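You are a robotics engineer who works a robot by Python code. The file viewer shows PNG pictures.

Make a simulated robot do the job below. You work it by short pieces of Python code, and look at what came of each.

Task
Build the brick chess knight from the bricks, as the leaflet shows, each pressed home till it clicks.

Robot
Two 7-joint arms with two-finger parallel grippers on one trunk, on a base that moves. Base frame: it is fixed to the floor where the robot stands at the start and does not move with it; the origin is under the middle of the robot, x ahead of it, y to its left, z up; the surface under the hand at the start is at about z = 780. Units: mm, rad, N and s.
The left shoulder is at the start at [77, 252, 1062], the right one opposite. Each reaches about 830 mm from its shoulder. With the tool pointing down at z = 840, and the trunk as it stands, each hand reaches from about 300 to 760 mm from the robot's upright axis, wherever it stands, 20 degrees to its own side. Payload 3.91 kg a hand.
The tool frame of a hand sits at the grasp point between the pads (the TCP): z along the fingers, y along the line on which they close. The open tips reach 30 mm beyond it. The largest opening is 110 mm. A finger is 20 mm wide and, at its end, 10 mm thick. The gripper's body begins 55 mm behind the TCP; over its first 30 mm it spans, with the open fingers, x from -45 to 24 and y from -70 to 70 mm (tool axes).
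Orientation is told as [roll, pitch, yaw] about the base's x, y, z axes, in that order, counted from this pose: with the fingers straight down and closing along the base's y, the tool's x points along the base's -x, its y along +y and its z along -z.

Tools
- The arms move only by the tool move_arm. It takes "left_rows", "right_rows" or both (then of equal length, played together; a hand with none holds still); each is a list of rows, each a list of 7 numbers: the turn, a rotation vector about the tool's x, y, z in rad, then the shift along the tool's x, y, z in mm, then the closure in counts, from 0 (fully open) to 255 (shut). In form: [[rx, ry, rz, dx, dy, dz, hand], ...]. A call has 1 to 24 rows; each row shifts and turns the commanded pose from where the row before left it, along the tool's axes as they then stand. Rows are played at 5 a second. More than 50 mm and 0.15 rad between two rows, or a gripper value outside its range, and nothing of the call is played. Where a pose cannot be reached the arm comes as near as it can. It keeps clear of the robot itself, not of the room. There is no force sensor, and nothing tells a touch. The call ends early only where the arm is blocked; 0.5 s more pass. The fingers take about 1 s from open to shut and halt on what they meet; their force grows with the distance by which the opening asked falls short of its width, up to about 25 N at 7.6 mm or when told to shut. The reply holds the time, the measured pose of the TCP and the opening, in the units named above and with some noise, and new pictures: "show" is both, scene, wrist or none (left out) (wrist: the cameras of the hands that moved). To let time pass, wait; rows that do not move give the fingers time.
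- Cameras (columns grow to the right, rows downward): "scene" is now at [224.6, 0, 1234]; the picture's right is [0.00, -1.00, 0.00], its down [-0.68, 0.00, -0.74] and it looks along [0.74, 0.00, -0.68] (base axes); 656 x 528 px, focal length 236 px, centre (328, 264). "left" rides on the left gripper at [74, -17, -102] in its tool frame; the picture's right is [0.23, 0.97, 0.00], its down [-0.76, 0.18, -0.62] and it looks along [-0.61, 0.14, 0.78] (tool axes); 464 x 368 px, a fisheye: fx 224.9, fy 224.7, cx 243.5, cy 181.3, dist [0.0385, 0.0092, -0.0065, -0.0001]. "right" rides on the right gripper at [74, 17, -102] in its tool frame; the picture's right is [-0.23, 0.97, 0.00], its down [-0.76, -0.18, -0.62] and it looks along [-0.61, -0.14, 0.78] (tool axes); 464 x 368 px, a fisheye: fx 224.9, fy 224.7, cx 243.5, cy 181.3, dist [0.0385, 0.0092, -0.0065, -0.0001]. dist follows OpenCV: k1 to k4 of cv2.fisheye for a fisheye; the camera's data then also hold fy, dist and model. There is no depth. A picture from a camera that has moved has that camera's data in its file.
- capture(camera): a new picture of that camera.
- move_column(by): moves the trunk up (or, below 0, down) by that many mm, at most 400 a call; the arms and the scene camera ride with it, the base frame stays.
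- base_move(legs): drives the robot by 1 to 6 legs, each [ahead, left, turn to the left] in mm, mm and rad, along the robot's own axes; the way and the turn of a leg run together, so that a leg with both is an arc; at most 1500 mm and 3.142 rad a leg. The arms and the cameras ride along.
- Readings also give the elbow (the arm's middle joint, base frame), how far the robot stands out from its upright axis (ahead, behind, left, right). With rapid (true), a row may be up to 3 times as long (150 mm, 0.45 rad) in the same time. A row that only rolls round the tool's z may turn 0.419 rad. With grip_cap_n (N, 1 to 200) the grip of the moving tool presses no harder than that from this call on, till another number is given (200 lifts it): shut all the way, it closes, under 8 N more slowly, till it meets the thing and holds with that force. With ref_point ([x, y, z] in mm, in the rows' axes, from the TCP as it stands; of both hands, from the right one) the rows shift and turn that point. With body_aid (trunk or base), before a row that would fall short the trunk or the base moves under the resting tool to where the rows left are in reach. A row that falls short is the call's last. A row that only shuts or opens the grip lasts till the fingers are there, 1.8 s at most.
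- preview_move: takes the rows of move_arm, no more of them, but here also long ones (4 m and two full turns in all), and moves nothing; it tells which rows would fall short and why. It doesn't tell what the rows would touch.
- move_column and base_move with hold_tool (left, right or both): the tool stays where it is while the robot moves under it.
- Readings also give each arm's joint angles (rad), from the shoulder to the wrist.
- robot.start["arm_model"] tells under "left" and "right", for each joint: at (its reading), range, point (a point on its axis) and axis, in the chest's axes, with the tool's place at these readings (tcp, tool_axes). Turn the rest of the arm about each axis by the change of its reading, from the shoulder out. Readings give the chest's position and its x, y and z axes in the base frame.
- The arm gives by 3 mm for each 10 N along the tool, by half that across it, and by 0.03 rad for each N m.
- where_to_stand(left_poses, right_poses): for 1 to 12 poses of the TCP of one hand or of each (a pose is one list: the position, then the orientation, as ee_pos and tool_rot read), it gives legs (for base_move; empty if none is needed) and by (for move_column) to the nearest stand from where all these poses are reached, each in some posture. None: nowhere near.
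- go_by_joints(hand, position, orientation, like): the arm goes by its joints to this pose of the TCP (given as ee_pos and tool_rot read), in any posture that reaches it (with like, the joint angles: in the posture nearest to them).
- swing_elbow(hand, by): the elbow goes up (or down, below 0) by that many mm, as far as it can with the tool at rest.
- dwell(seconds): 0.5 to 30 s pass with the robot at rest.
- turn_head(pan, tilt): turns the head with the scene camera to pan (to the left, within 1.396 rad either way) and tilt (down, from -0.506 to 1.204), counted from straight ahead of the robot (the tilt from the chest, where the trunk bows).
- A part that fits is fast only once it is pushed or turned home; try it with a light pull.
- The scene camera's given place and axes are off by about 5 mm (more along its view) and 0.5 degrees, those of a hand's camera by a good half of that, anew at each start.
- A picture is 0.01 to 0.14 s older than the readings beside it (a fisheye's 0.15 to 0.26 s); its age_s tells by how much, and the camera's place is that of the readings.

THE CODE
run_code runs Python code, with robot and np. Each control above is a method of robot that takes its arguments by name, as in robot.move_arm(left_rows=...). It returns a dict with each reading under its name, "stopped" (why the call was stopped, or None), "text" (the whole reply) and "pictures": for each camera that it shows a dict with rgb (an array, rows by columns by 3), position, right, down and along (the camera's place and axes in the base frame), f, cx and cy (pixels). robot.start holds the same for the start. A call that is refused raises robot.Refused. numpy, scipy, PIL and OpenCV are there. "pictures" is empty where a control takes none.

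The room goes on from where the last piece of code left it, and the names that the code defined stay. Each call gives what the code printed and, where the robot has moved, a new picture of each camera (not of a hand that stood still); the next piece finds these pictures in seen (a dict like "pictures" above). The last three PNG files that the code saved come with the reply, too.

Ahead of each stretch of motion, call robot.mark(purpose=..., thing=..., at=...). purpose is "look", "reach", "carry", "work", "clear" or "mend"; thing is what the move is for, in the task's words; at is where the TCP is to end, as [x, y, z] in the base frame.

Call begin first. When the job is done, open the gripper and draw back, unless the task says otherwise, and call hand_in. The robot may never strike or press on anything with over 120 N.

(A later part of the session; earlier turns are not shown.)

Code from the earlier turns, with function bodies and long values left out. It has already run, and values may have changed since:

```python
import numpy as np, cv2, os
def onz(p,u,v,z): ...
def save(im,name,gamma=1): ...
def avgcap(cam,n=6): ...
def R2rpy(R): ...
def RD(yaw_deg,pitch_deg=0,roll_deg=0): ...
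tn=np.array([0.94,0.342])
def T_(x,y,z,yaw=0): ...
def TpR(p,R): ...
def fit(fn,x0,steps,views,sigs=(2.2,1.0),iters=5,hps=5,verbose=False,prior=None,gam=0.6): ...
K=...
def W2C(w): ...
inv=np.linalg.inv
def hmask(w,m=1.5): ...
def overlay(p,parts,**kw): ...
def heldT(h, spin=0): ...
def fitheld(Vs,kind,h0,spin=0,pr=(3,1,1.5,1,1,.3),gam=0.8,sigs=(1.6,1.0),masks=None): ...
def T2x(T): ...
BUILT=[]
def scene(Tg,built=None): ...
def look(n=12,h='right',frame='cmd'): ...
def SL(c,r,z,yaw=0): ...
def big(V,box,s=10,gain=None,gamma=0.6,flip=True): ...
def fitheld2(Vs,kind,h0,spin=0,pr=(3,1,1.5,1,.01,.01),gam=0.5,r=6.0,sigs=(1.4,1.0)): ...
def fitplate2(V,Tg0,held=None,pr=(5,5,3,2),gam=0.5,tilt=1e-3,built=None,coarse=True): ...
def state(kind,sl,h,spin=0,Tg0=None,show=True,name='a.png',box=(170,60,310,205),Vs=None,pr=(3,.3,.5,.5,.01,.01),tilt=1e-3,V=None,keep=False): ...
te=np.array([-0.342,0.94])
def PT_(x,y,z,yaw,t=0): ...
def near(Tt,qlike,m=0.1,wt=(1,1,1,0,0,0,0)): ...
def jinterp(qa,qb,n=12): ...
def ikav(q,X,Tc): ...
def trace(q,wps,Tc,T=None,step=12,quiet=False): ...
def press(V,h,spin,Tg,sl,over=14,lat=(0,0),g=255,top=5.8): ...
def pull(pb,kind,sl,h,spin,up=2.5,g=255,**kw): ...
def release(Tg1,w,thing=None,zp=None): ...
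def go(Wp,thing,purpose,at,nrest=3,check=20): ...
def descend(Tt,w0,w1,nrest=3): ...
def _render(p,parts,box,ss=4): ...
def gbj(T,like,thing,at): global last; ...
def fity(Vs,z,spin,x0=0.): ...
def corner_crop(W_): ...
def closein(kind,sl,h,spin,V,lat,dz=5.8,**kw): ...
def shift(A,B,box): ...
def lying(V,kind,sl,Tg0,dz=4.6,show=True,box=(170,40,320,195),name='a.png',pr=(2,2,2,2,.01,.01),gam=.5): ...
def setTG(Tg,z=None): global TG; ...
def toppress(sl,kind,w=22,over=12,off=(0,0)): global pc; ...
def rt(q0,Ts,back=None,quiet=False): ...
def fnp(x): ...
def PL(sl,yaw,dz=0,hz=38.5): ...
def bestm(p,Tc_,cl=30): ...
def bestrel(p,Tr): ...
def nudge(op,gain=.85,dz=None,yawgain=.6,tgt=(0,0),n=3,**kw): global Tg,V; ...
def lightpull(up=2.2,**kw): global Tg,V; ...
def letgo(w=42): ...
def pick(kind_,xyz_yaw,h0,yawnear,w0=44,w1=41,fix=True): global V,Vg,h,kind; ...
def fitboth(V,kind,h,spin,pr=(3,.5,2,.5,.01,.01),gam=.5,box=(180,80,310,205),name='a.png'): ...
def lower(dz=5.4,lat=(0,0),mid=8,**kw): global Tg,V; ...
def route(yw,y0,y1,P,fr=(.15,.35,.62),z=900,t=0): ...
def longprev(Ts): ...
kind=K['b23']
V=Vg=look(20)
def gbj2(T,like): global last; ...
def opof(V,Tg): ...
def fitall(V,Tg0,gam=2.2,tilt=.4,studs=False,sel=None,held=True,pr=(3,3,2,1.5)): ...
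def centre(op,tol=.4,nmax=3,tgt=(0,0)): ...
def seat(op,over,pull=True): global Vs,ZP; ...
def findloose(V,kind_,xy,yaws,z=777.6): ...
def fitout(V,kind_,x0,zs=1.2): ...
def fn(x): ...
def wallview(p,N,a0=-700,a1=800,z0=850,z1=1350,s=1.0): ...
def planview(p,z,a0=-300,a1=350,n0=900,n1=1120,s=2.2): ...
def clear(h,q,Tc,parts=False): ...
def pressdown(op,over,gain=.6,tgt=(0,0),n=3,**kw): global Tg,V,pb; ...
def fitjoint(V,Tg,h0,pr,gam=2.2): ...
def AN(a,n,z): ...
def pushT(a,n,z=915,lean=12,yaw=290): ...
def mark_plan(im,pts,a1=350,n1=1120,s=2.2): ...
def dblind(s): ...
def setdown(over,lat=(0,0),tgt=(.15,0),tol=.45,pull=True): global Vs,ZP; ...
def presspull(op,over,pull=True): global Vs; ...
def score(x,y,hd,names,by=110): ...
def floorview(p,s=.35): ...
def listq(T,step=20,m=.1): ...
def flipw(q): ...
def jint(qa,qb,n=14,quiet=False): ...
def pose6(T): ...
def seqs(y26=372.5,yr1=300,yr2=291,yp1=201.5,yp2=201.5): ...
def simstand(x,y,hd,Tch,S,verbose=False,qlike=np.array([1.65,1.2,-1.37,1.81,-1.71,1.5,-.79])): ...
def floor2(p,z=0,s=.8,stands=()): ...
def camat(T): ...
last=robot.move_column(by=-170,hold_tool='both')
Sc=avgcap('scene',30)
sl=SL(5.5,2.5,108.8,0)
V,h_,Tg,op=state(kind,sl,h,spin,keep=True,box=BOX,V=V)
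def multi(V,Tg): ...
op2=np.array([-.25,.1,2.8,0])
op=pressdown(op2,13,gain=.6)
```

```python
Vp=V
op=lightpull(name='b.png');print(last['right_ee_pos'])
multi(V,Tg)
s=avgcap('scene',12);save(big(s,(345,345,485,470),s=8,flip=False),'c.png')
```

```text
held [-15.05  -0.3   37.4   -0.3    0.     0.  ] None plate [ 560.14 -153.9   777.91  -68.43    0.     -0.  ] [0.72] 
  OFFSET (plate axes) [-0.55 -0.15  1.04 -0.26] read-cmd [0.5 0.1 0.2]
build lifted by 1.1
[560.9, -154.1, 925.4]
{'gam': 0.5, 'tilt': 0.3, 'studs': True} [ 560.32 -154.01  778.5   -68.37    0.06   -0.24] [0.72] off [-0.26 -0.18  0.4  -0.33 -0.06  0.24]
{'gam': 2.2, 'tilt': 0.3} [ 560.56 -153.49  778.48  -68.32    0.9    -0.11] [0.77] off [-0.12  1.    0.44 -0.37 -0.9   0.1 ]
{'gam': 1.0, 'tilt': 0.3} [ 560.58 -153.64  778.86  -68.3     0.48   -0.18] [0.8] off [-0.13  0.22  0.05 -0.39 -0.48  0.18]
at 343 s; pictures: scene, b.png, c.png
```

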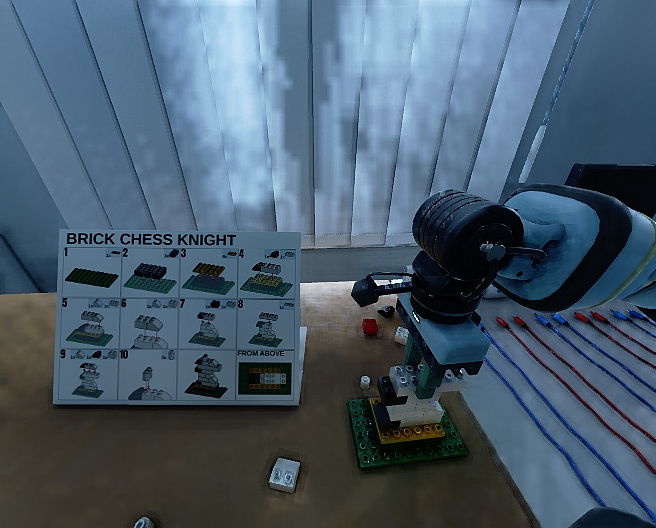

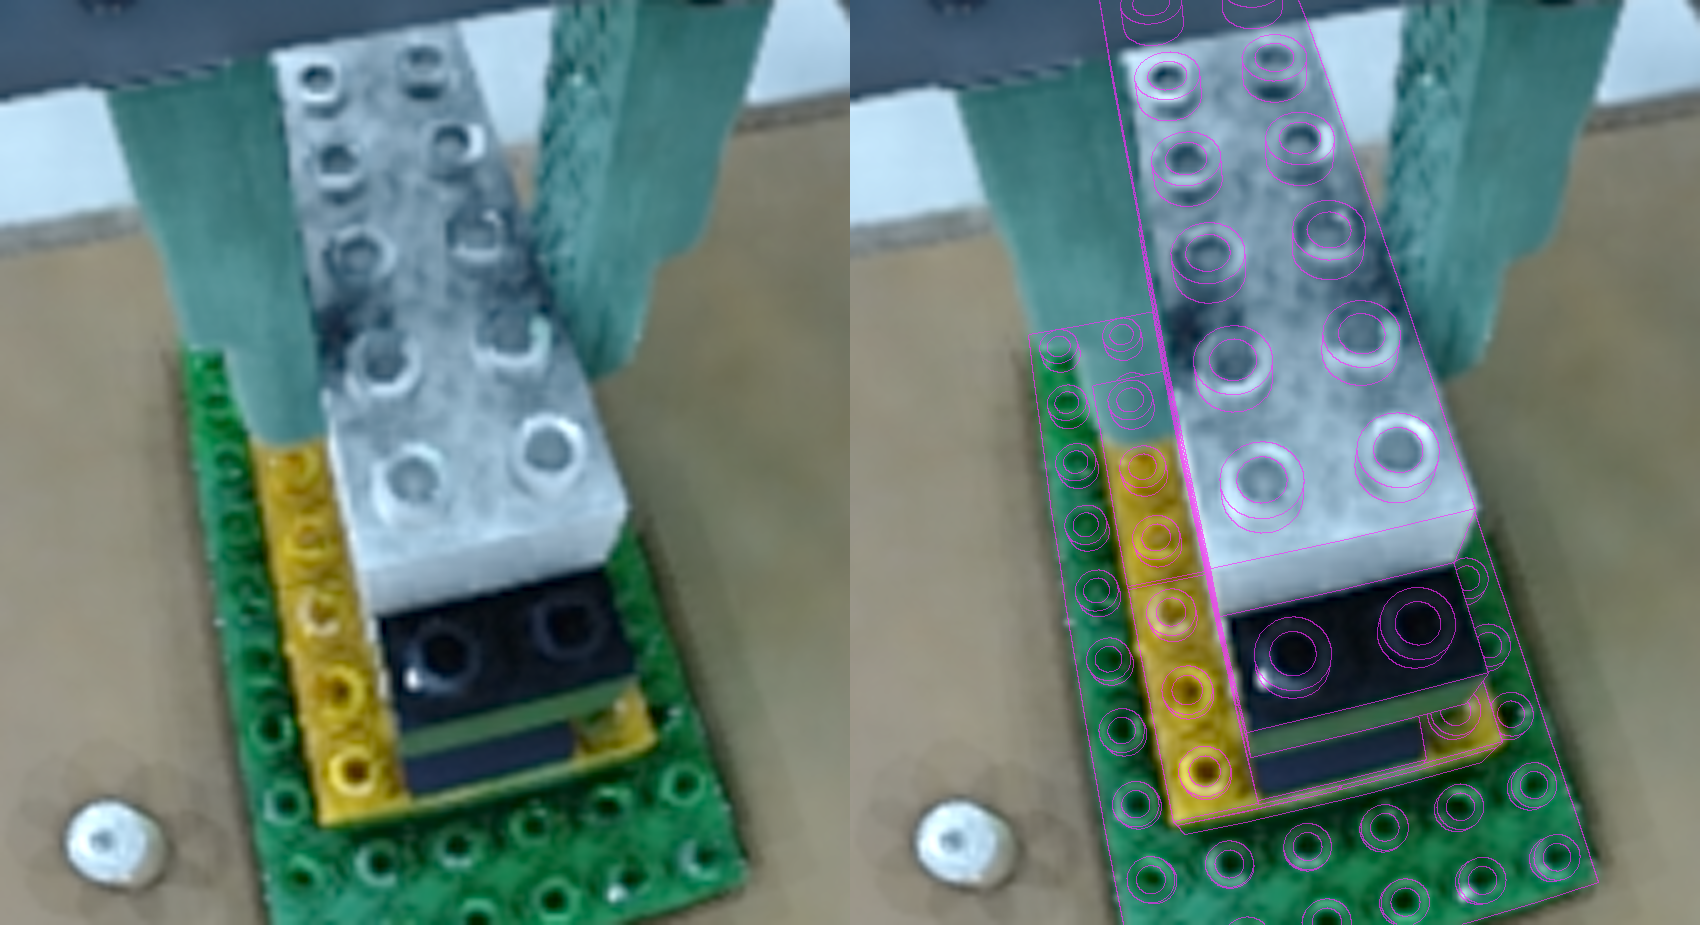

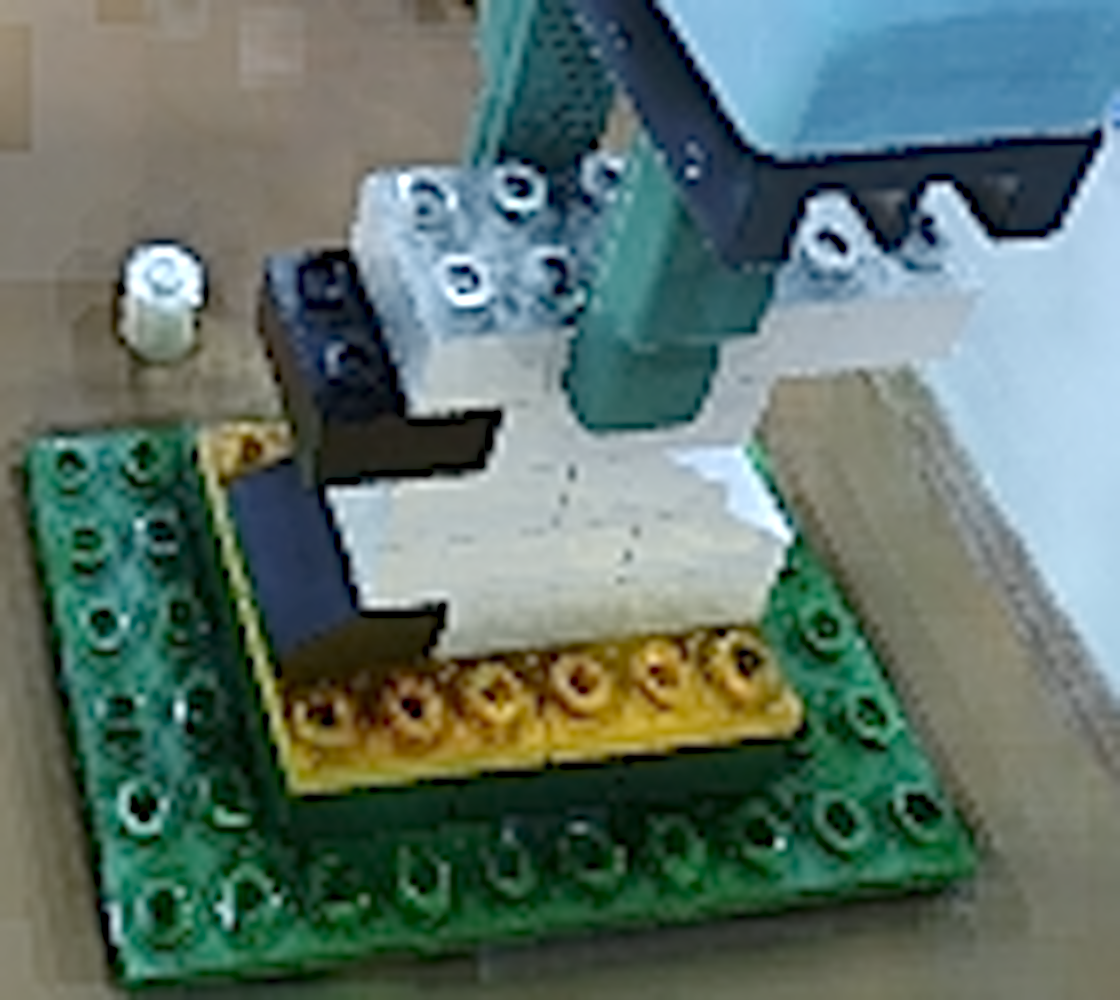

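```python
BUILT.append(('w26',kind,sl.copy()));TG=T_(560.3,-153.9,776.8,-68.4)
cw=camat(PT_(825.7,-3.5,859.2,12.5))
save(big(Vg,(0,170,170,340),s=5,flip=False),'a.png')
save(big(Sc,(380,230,540,340),s=6,flip=False),'b.png')
nt=lambda X:(round(X[:2]@tn),round(X[:2]@te),round(X[2]))
for z in (730,750,777):
    print(z,nt(onz(Sc,429,301,z)),nt(onz(cw,92,268,z)))
for z in (800,830,860):
    print(z,nt(onz(cw,80,199,z)))
```

```text
730 (854, -563, 730) (1011, -798, 730)
750 (829, -547, 750) (985, -752, 750)
777 (796, -525, 777) (950, -690, 777)
800 (783, -499, 800)
830 (768, -455, 830)
860 (754, -411, 860)
at 343 s; pictures: a.png, b.png
```

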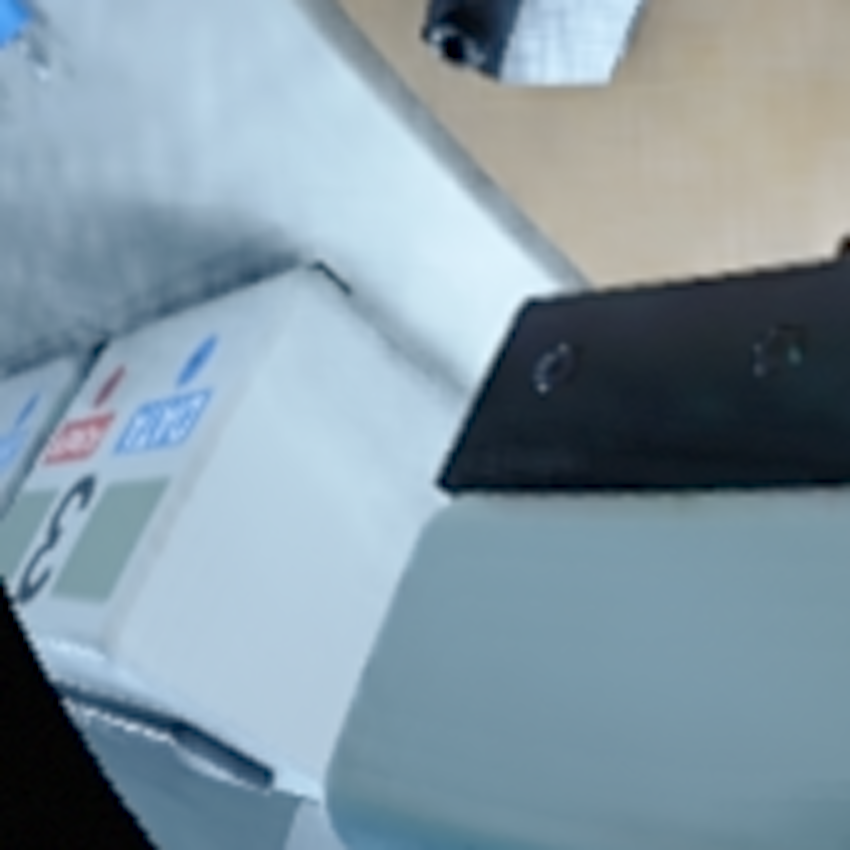

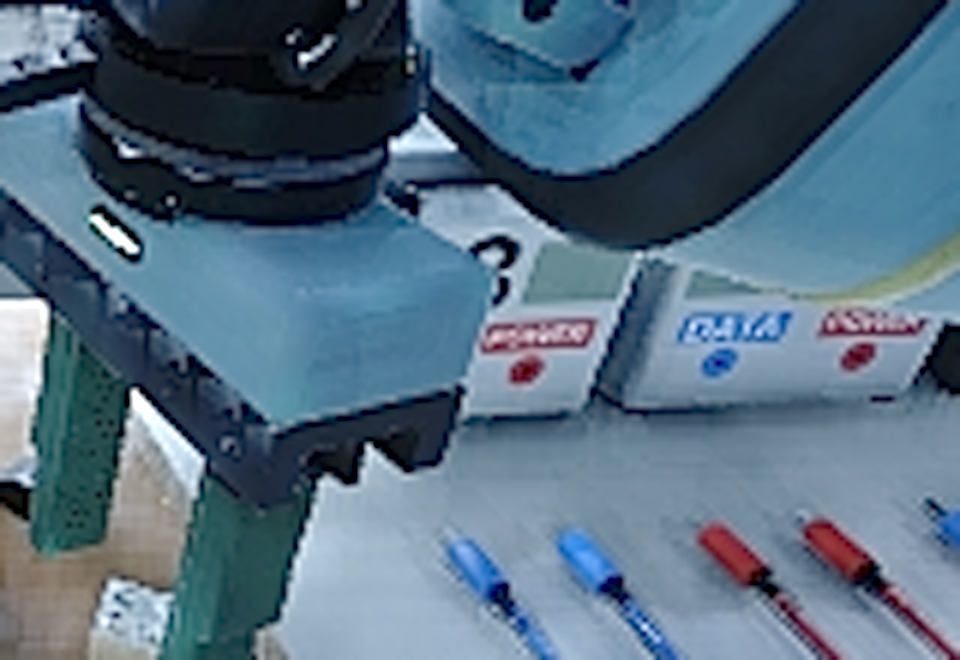

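```python
pn,Rn=letgo()
THING='black 2x2 slope'
ok=go([(TpR(pn+[0,0,16],Rn),W2C(44),20),(TpR(pn+[5,1,36],Rn),W2C(46),30),(PT_(690,-142,945,265),W2C(48),44),(PT_(815,-124,882,237),W2C(48),44),(PT_(838.3,-121.3,862,232.7),W2C(48),30)],THING,'reach',[838.3,-121.3,816],check=35)
if ok:
    V=look(16);print(V['read'][:3,3]-V['cmd'][:3,3])
    zt=777.0-(V['read'][2,3]-V['cmd'][2,3])
    for g in (.5,1.0):
        x0=np.array([842.8,-115.3,52.7]);x,sd,q=fit(lambda x:[(V,[('o',K['sl'],T_(x[0],x[1],zt,x[2]))])],x0,[.4,.4,1],[dict(mask=V['mask'])],sigs=(2.5,1.8,1.0),iters=7,prior=(x0,[20,20,40]),gam=g);print(x.round(2),q)
    save(overlay(V,[('o',K['sl'],T_(x[0],x[1],zt,x[2]))],s=8),'a.png')
```

```text
sim worst clear 83 margin 0.22 err 0.000 dq 0.06 q6min 1.62 [ 2.32  0.76 -1.65  1.19 -1.49  1.62  0.12]
right t 347.2 pos [ 838.2 -122.8  861.6] err [-0.1 -1.5 -0.4] rpy [  -0.2   -0.1 -127.3] rerr [0.01 0.21 0.05] w 47.5 q [2.251, 0.763, -1.531, 1.194, -1.56, 1.667, 0.124]
clear arm 168 hand 124 chest [166.9, -154.7, 1017.6] Lelbow along 245 fk-read [-0.7  0.   0.7]
[-0.1 -1.5 -0.4]
[ 840.92 -113.68   52.05] [0.81]
[ 840.95 -113.7    51.71] [0.8]
at 347 s; pictures: scene, right, a.png
```

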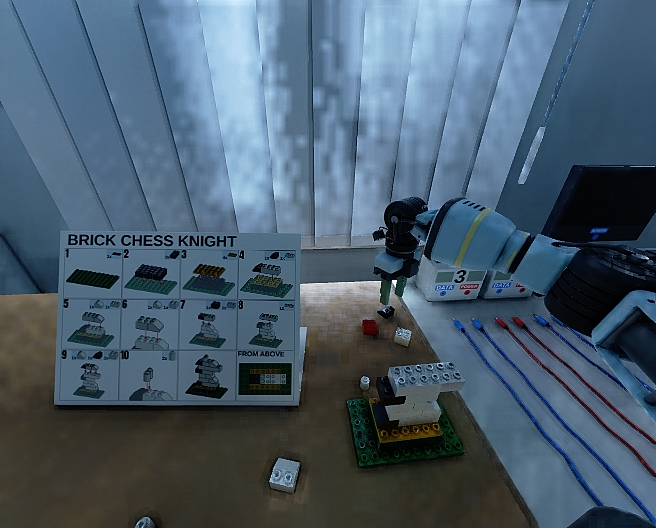

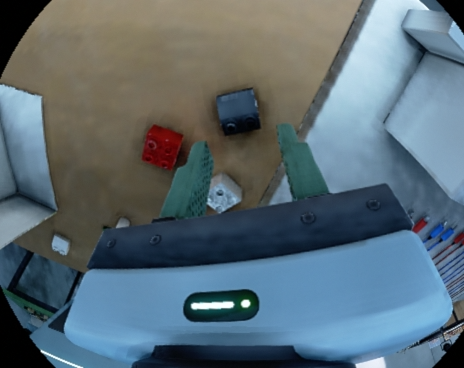

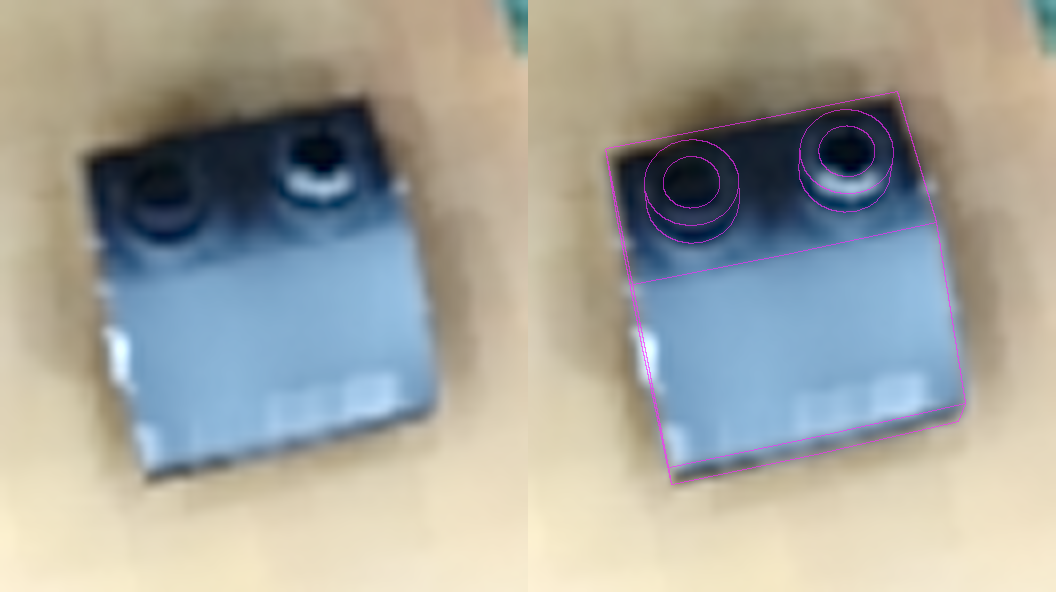

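```python
spin=180;sl=SL(2.5,2.5,128,180)
hh,hb=pick(K['sl'],(840.9,-114.3,777.3,51.9),[7,-.35,38.5,0,0,0],232,fix=False)
hz=last['right_ee_pos'][2]-776.9;print(hz)
for g in (.5,1.):
    hk,sd,q=fitheld([V],kind,[7.3,-.35,hz,0,0,0],spin,pr=(3,.5,.05,.5,.01,.01),gam=g,masks=[hmask(V['w'],m=.8)],sigs=(1.8,1.4,1.0));print(hk.round(2),q)
hk2,sd,q=fitheld2([V],kind,hk,spin,pr=(3,.5,.05,.5,.01,.01),gam=.5);print(hk2.round(2),q)
save(overlay(V,[('H',kind,V['tool']@heldT(hk,spin))],s=6,box=(180,80,310,205)),'a.png')
```

```text
right t 348.7 pos [ 835.9 -121.5  817.1] err [-1.  -1.5  1.3] rpy [   0.    -0.1 -127.9] rerr [-0.09  0.07  0.16] w 40.3 q [2.173, 0.766, -1.543, 1.206, -1.588, 1.587, 0.147]
right t 349.7 pos [ 835.9 -121.6  817.1] err [-1.  -1.6  1.3] rpy [   0.    -0.1 -127.9] rerr [-0.09  0.07  0.16] w 30.5 q [2.173, 0.766, -1.543, 1.206, -1.588, 1.587, 0.147]
clear arm 170 hand 124 chest [166.9, -154.7, 1017.5] Lelbow along 245 fk-read [ 0.6  0.4 -1.6]
studs [ 7.17 -0.43 39.14  0.6 ] [0.7  0.23 1.03 0.46] [0.75] outline [ 6.78 -0.29 39.    0.53] [0.14 0.1  0.33 0.17] [0.84]
40.200000000000045
[ 6.25 -0.51 40.18  0.34  0.    0.  ] [0.82]
[ 6.27 -0.61 40.18  0.38  0.   -0.  ] [0.84]
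[ 6.66 -0.63 40.18  0.41  0.   -0.  ] [0.64]
at 350 s; pictures: scene, right, a.png
```

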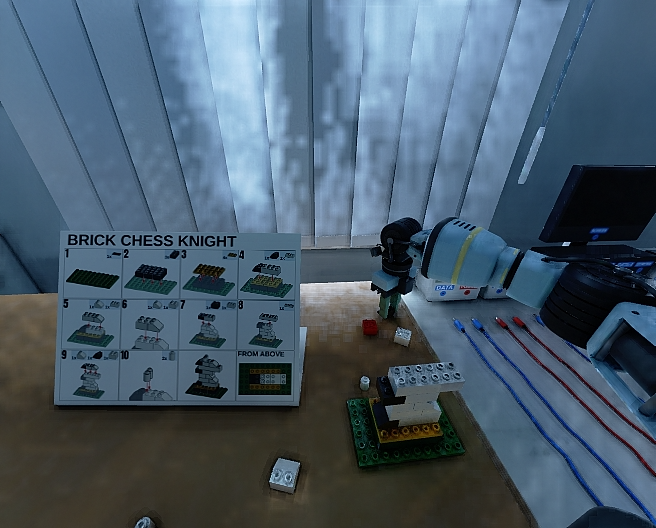

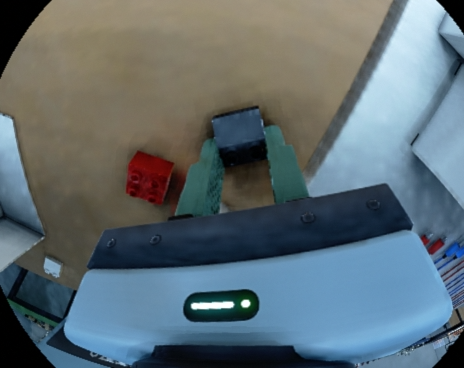

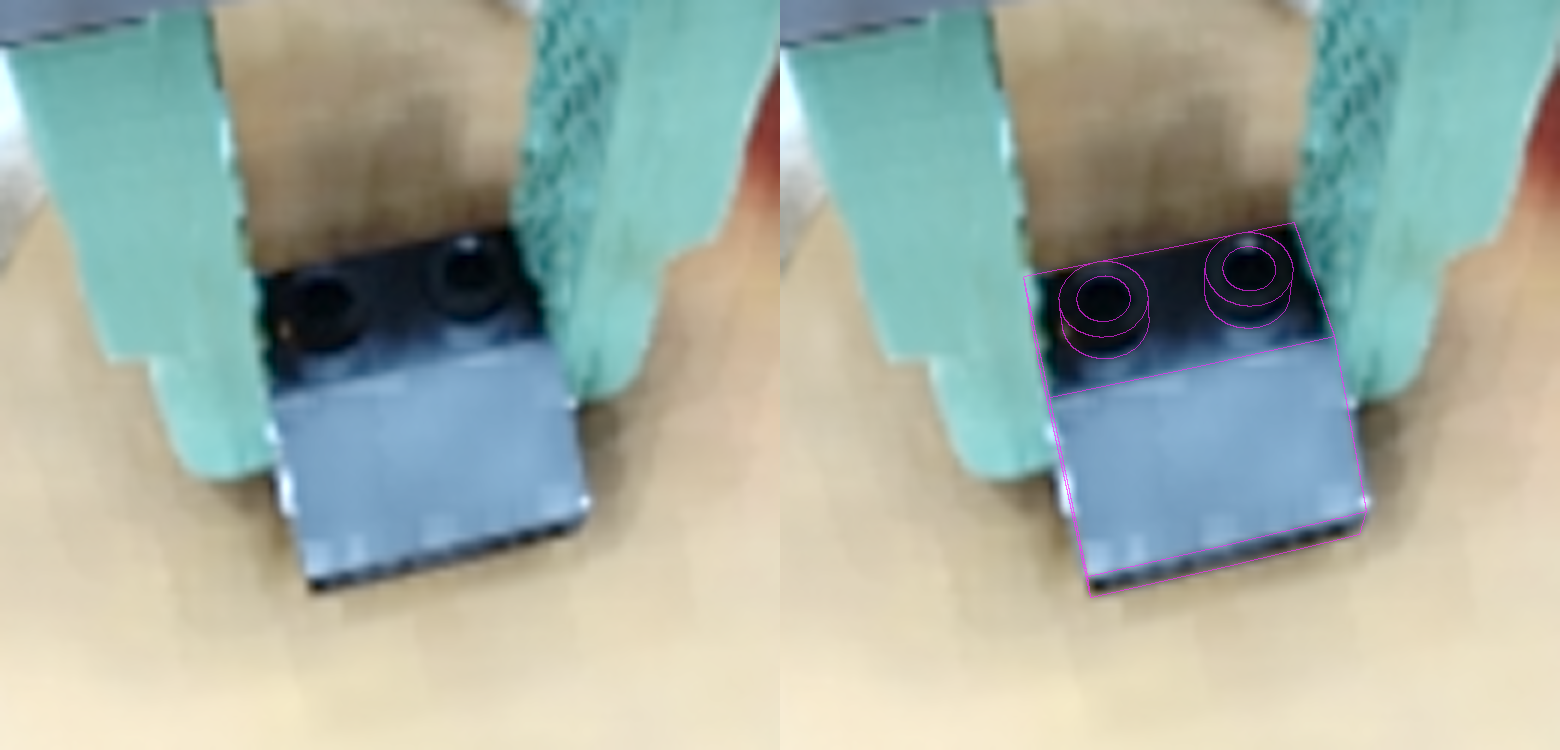

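```python
h=np.array([6.7,-.48,39.6,.4,0,0])
Th=TG@T_(0,0,12)@sl@inv(heldT(h,spin));p=Th[:3,3];print(p,np.degrees(R2rpy(Th[:3,:3])))
ok=go([(PT_(831,-121,852,233),255,36),(PT_(750,-135,930,252),255,44),(PT_(650,-140,968,276),255,44),(TpR(p+[14,-1,13],RD(290)),255,40),(TpR(p+[0,0,6],Th[:3,:3]),255,20),(Th,255,10)],THING,'carry',p-[0,0,12],check=35)
V=look(20)
def held3(V,h):
    o=[]
    for g in (.5,1.,2.2):
        hk,sd,q=fitheld([V],kind,h,spin,pr=(3,.5,.05,.5,.01,.01),gam=g,masks=[hmask(V['w'],m=.8)],sigs=(1.4,1.0));print(g,hk[:4].round(2),q);o.append(hk)
    hk,sd,q=fitheld2([V],kind,h,spin,pr=(3,.5,.05,.5,.01,.01),gam=.5);print('studs',hk[:4].round(2),q);o.append(hk)
    return np.mean(o,0)
hm=held3(V,h)
BOX=(170,50,320,205)
V,h_,Tg,op=state(kind,sl,h,spin,keep=True,box=BOX,V=V)
multi(V,Tg)
```

```text
[ 551.39041436 -130.22014213  956.4       ] [  0.    0.  -68.8]
sim worst clear 80 margin 0.22 err 0.000 dq 0.05 q6min 1.61 [ 2.56  0.88 -1.51  2.19 -1.18  1.71  0.02]
right t 353.0 pos [ 551.1 -130.5  958.5] err [-0.3 -0.3  2.1] rpy [ -0.2  -0.3 -68.8] rerr [-0.33  0.06 -0.01] w 30.5 q [2.459, 0.871, -1.377, 2.185, -1.19, 1.792, 0.047]
clear arm 196 hand 140 chest [167.8, -154.7, 1014.3] Lelbow along 242 fk-read [ 1.4 -0.4 -0.8]
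0.5 [ 6.82 -0.43 39.59  0.02] [0.77]
1.0 [ 6.66 -0.51 39.59  0.05] [0.73]
2.2 [ 6.21 -0.32 39.59  0.47] [0.49]
studs [ 6.74 -0.48 39.6   0.37] [0.94]
held [ 6.7  -0.48 39.6   0.4   0.    0.  ] None plate [ 562.41 -152.5   776.21  -68.95    0.     -0.  ] [0.64] 
  OFFSET (plate axes) [ 0.55 -2.78 12.59  0.55] read-cmd [-0.3 -0.3  2.1]
{'gam': 0.5, 'tilt': 0.3, 'studs': True} [ 563.06 -152.35  776.42  -68.5     0.52   -0.13] [0.66] off [ 0.76 -1.91 12.48  0.1   0.52 -0.13]
{'gam': 2.2, 'tilt': 0.3} [ 563.06 -152.39  775.82  -68.5     0.45    0.09] [0.77] off [ 0.16 -2.06 12.95  0.1   0.45  0.09]
{'gam': 1.0, 'tilt': 0.3} [ 563.31 -152.05  776.08  -68.36    0.72    0.1 ] [0.77] off [ 0.35 -1.69 12.7  -0.04  0.72  0.1 ]
at 353 s; pictures: scene, right, a.png
```

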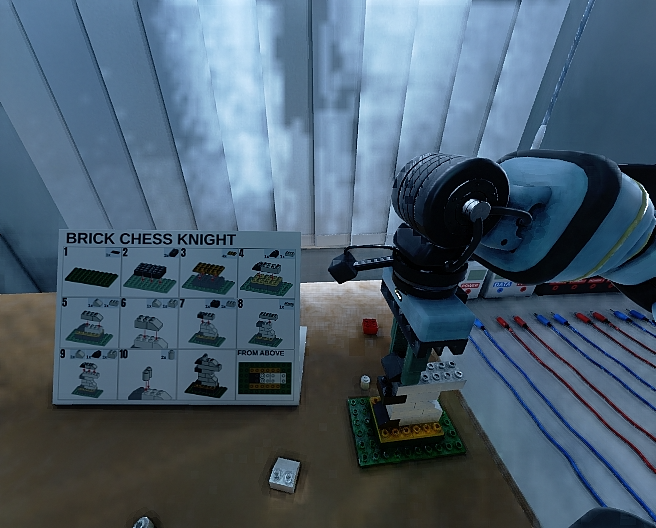

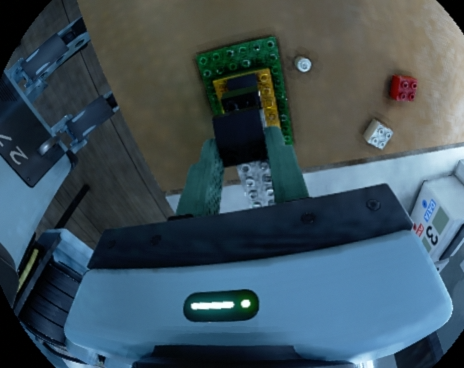

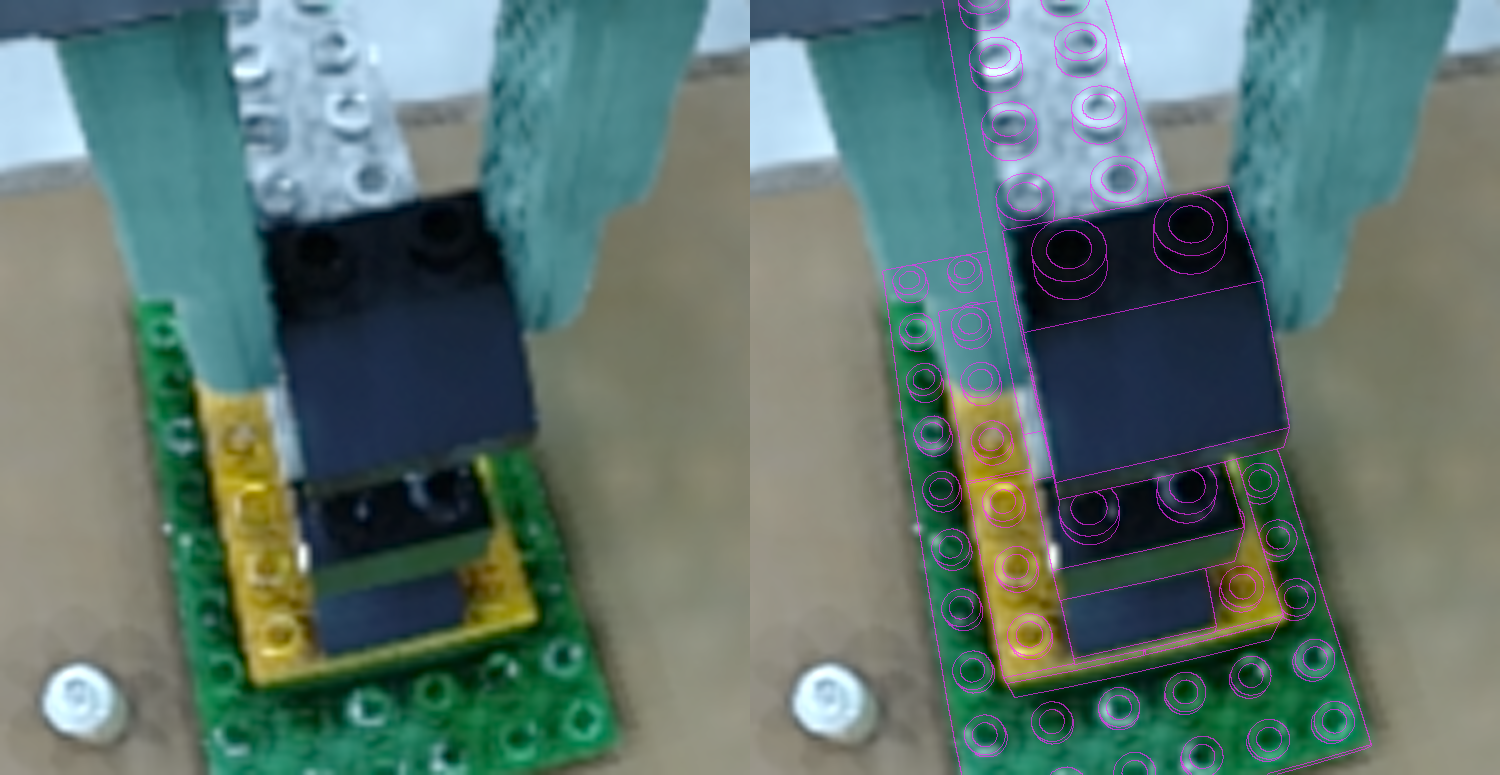

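```python
state0=state
TOP=['w26','k22']
def state(kind,sl,h,spin=0,Tg0=None,show=True,name='a.png',box=(170,60,310,205),V=None,keep=True):
    V=V or look(16)
    Tg0=TG if Tg0 is None else Tg0
    d=V['read'][:3,3]-V['cmd'][:3,3]
    if abs(d[2])>3: Tg0=T_(0,0,-d[2])@Tg0
    H_=('H',kind,V['tool']@heldT(h,spin))
    T1,x,sd,q2=fitplate2(V,Tg0,H_,tilt=1e-3)
    ops=[];Ts=[]
    for kw in (dict(gam=.5,tilt=.4,studs=True),dict(gam=1.0,tilt=.4),dict(gam=2.2,tilt=.4)):
        Tx,x,sd,q=fitall(V,T1,**kw);ops.append(opof(V,Tx));Ts.append(Tx)
    ops=np.array(ops);op=ops.mean(0)[:4]
    Tt,x,sd,q=fitall(V,T1,gam=1.0,tilt=1e-3,sel=TOP,pr=(3,3,.7,.3));ot=opof(V,Tt)
    print('  variants',ops[:,:4].round(2).tolist(),'flat',opof(V,T1)[:4].round(2),'top only',ot[:4].round(2),q,'tilt',ops[:,4:].mean(0).round(2))
    yaw=np.mean([T2x(T)[3] for T in Ts]);Rz=T_(0,0,0,yaw)
    Tg=T_(*(H_[2][:3,3]-Rz[:3,:3]@(sl[:3,3]+op[:3])),yaw)
    print('  OFFSET',op.round(2),'Tg',T2x(Tg).round(2),'read-cmd',d.round(1),'read z',V['read'][2,3].round(1))
    if show: save(overlay(V,scene(Ts[0])+[H_],s=5,box=box),name)
    return V,h,Tg,op
h=np.array([6.72,-.46,39.6,.25,0,0])
V,h_,Tg,op=state(kind,sl,h,spin,box=BOX,V=V)
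```

```text
variants [[0.52, -1.73, 12.96, -0.1], [0.17, -1.61, 12.71, -0.19], [-0.34, -1.88, 13.21, -0.12]] flat [ 0.53 -2.76 12.59  0.4 ] top only [ 0.62 -2.11 12.55  0.02] [0.69] tilt [0.63 0.12]
  OFFSET [ 0.12 -1.74 12.96 -0.14] Tg [ 561.88 -153.13  775.84  -68.41] read-cmd [-0.3 -0.3  2.1] read z 958.5
at 353 s; pictures: a.png
```

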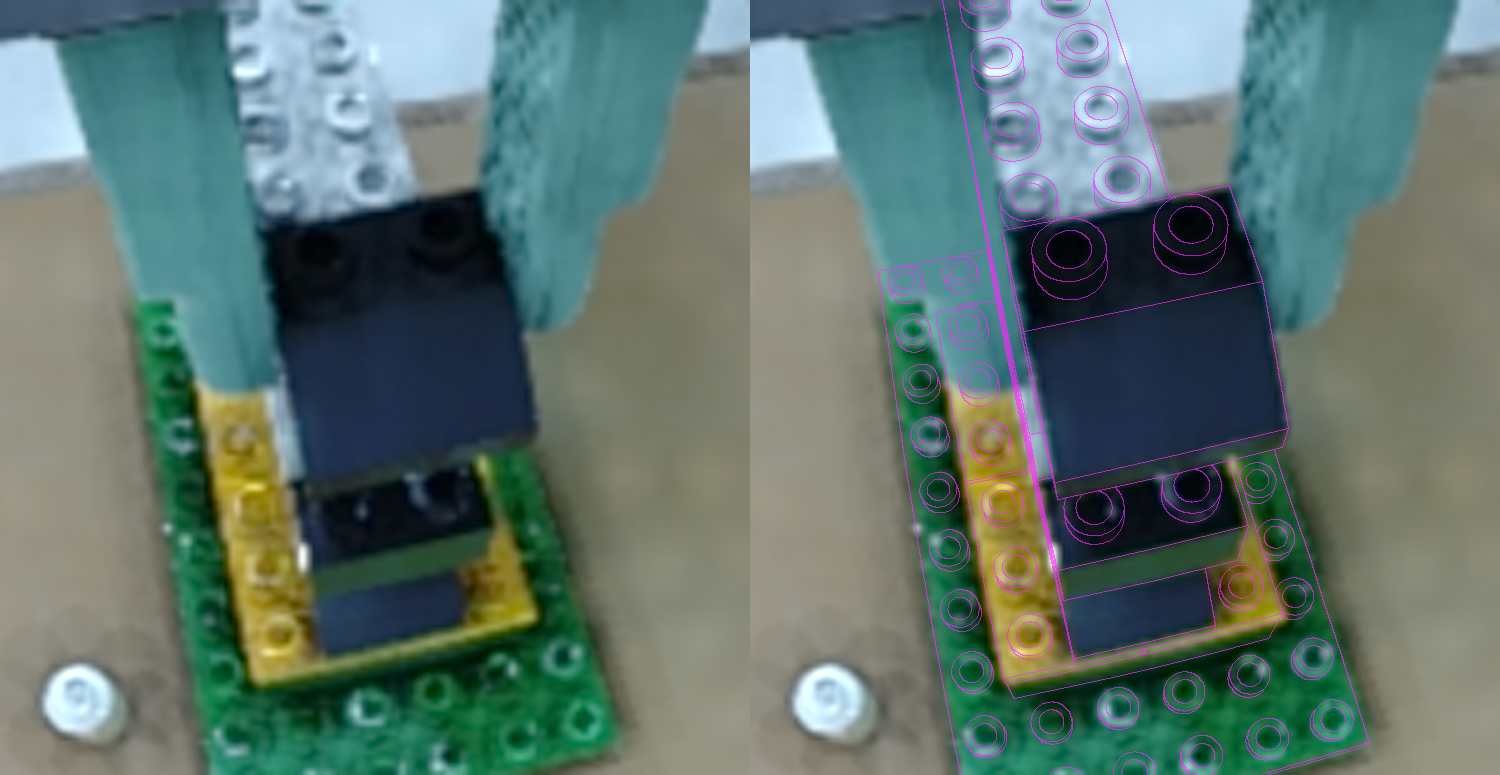

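```python
TG=Tg@T_(-.2,.1,0);TG[2,3]=775.9
op=lower(5.6,(0,0))
```

```text
right t 354.1 pos [ 552.6 -129.5  950.2] err [-0.4 -0.3  1.1] rpy [ -0.2  -0.4 -68.8] rerr [-0.44  0.01 -0.15] w 30.5 q [2.443, 0.874, -1.384, 2.192, -1.208, 1.782, 0.044]
  variants [[0.5, -0.27, 5.1, -0.08], [0.84, -0.2, 4.82, -0.07], [-0.14, -0.35, 5.66, 0.04]] flat [ 0.57 -1.01  4.56  0.08] top only [ 0.56 -0.52  5.06  0.19] [0.68] tilt [ 0.47 -0.02]
  OFFSET [ 0.4  -0.28  5.19 -0.03] Tg [ 562.03 -152.42  776.31  -68.38] read-cmd [-0.4 -0.3  1.1] read z 950.2
at 354 s; pictures: scene, right, a.png
```

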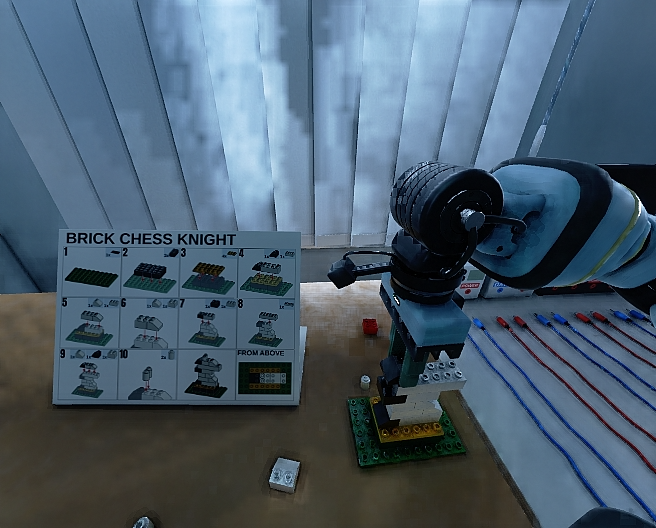

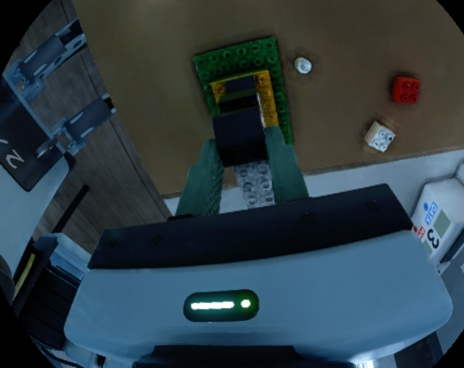

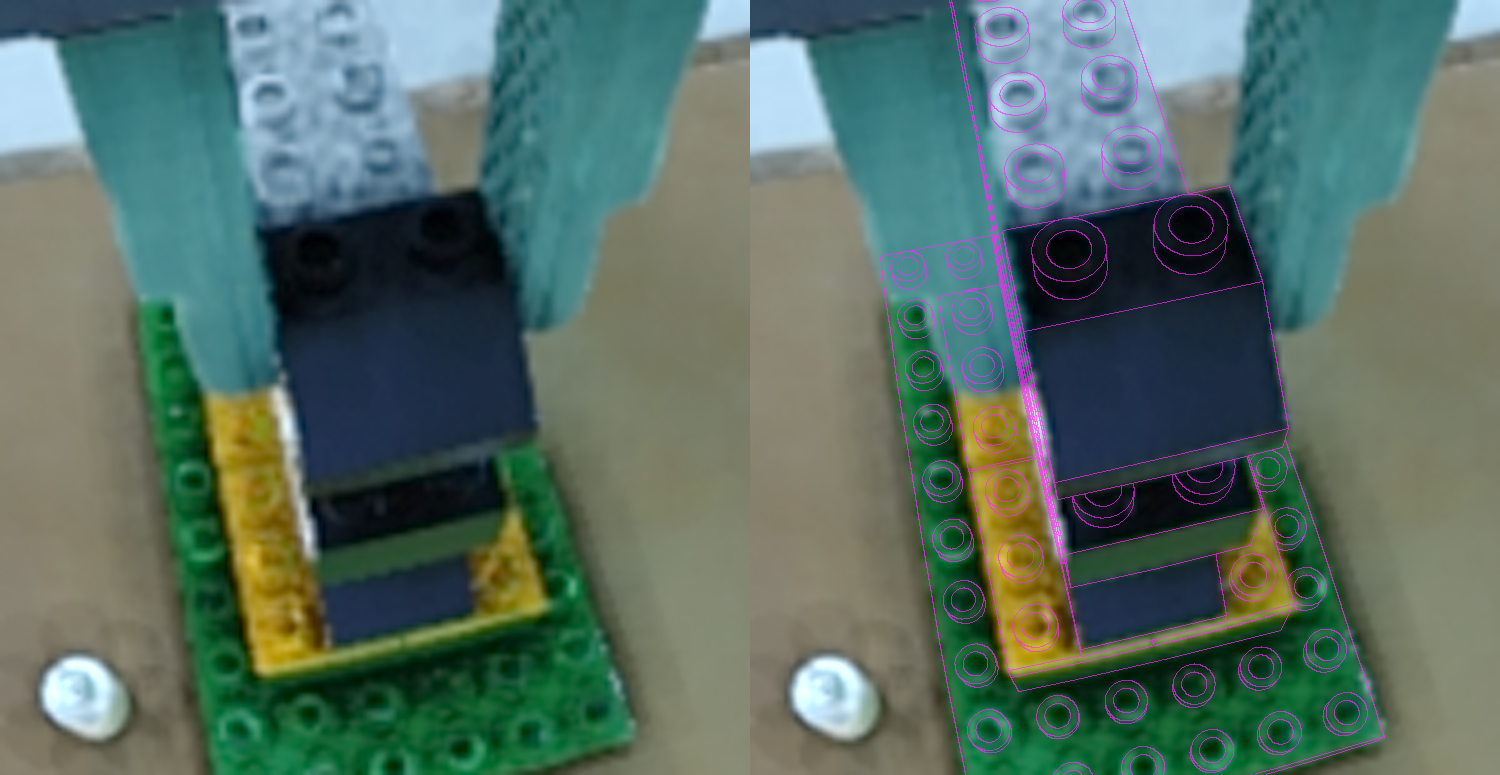

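```python
op[1]=-.38
op=nudge(op,gain=.8,dz=2.8,tgt=(.1,0),yawgain=0)
```

```text
right t 355.0 pos [ 554.8 -130.9  947.3] err [ 1.6 -2.   0.6] rpy [ -0.2  -0.3 -68.8] rerr [-0.33  0.06 -0.15] w 30.5 q [2.436, 0.876, -1.386, 2.192, -1.215, 1.78, 0.042]
  variants [[0.53, 0.17, 2.86, -0.28], [0.97, 0.16, 2.38, -0.35], [1.05, -0.16, 2.31, -0.01]] flat [ 0.51 -0.62  2.76  0.31] top only [ 0.07 -0.24  3.38  0.2 ] [0.73] tilt [ 0.63 -0.21]
  OFFSET [ 0.85  0.06  2.52 -0.22] Tg [ 561.84 -151.75  776.59  -68.2 ] read-cmd [ 1.6 -2.   0.6] read z 947.3
at 355 s; pictures: scene, a.png
```

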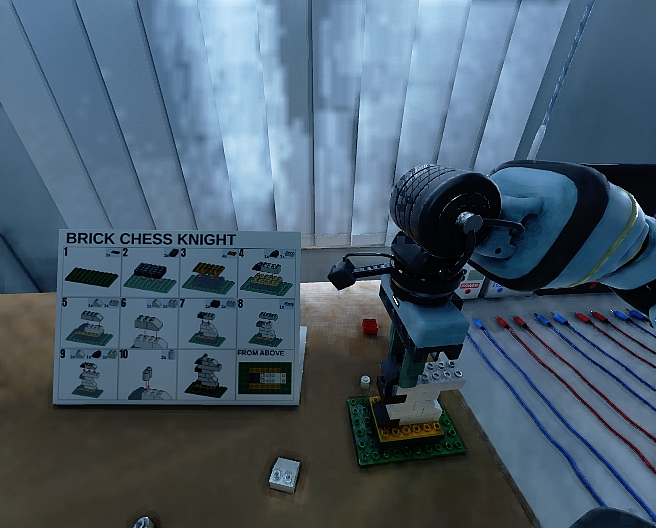

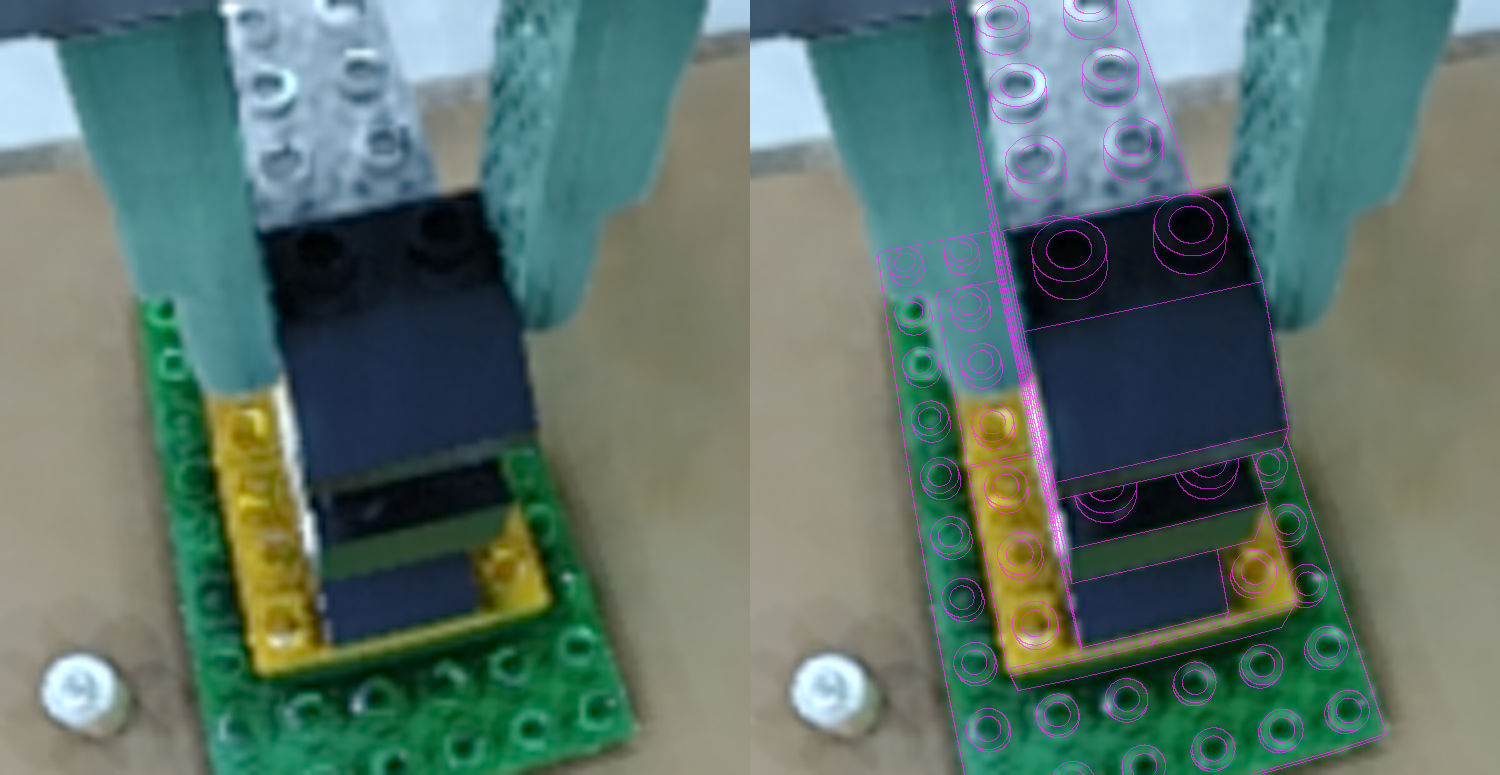

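```python
Vs=V;ZP=776.4
op2=np.array([.4,0,2.8,0])
op=pressdown(op2,8,gain=.3)
```

```text
right t 356.3 pos [ 553.2 -130.   944.8] err [ 0.  -1.2  8.9] rpy [  0.   -0.2 -68.9] rerr [-0.16 -0.06 -0.21] w 30.5 q [2.428, 0.878, -1.388, 2.197, -1.229, 1.775, 0.044]
  variants [[0.24, -0.09, -0.33, -0.07], [1.27, -0.13, -1.3, -0.23], [1.83, -0.34, -2.13, -0.12]] flat [ 0.01 -0.23 -0.21  0.04] top only [ 0.21 -0.32 -0.36  0.19] [0.71] tilt [ 0.21 -0.32]
  OFFSET [ 1.11 -0.18 -1.25 -0.14] Tg [ 561.88 -151.32  769.56  -68.28] read-cmd [ 0.  -1.2  8.9] read z 944.8
studs [ 8.67 -0.02 36.61  0.82] [0.51 0.16 0.8  0.41] [0.89] outline [ 8.24  0.36 36.7   1.09] [0.22 0.05 0.5  0.32] [0.69]
w 30.5
at 356 s; pictures: scene, right, a.png
```

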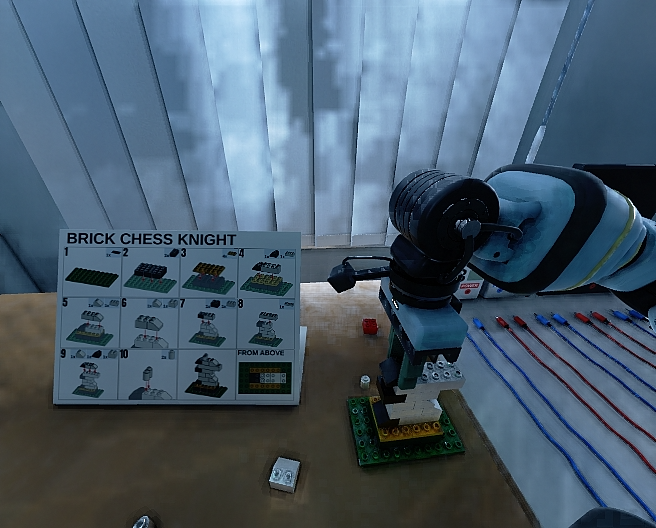

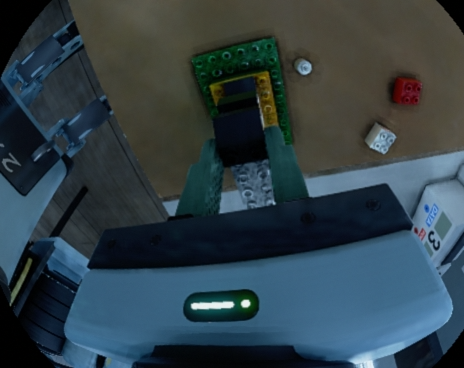

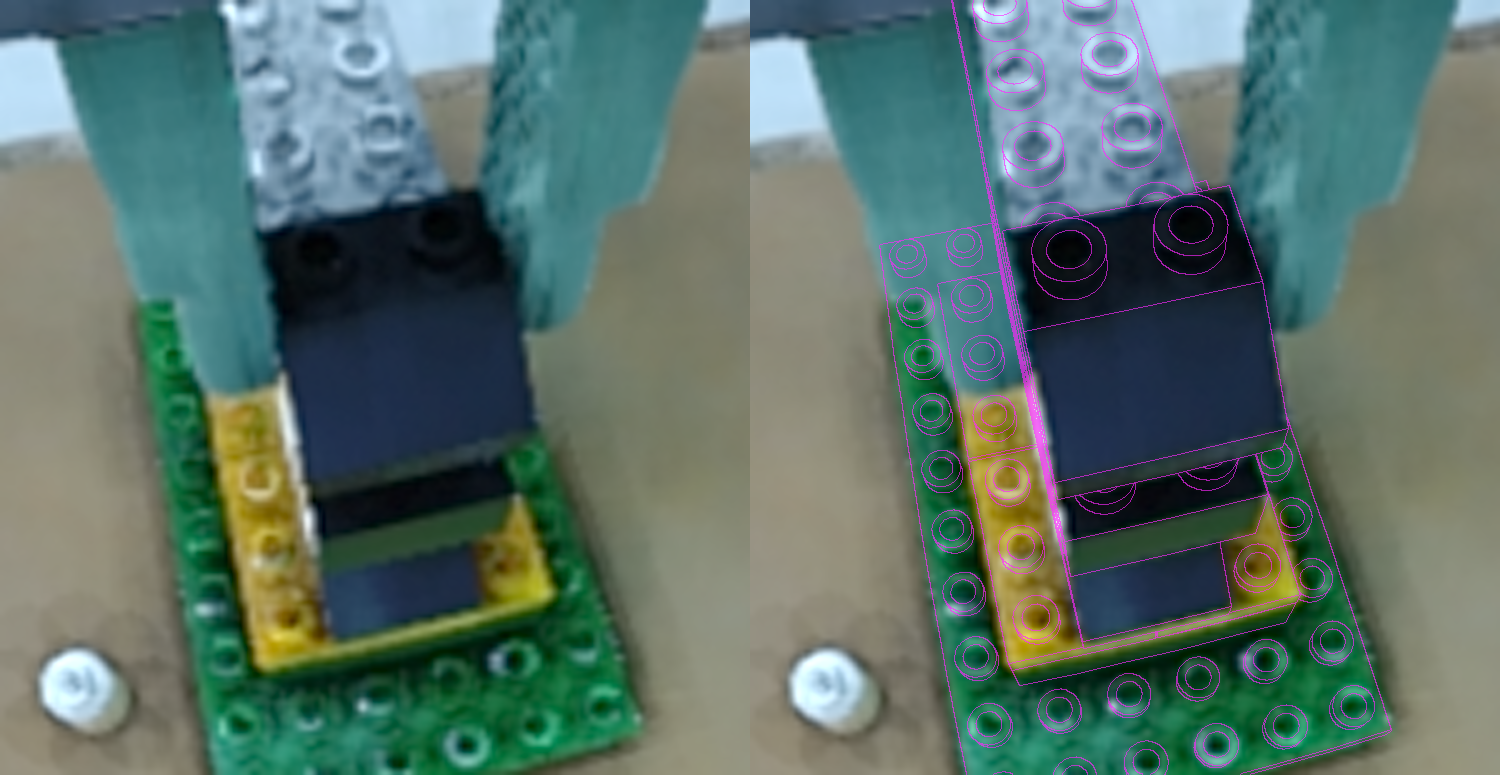

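```python
Vp=V
op=lightpull(up=1.8,name='b.png')
save(np.hstack([big(Vx,(195,90,295,205),s=7) for Vx in (Vp,V)]),'a.png')
s=avgcap('scene',12);save(big(s,(345,335,485,470),s=7,flip=False),'c.png')
```

```text
variants [[0.93, -0.05, -1.2, -0.44], [0.87, -0.07, -1.01, -0.35], [1.65, -0.34, -1.35, -0.15]] flat [ 2.1  -0.31 -1.98 -0.42] top only [ 0.87 -0.16 -0.45 -0.36] [0.72] tilt [0.1  0.43]
  OFFSET [ 1.15 -0.15 -1.18 -0.31] Tg [ 561.93 -151.27  779.29  -68.1 ] read-cmd [ 2.3 -1.2 -0. ] read z 945.7
build lifted by 2.9
at 358 s; pictures: scene, b.png, a.png, c.png
```

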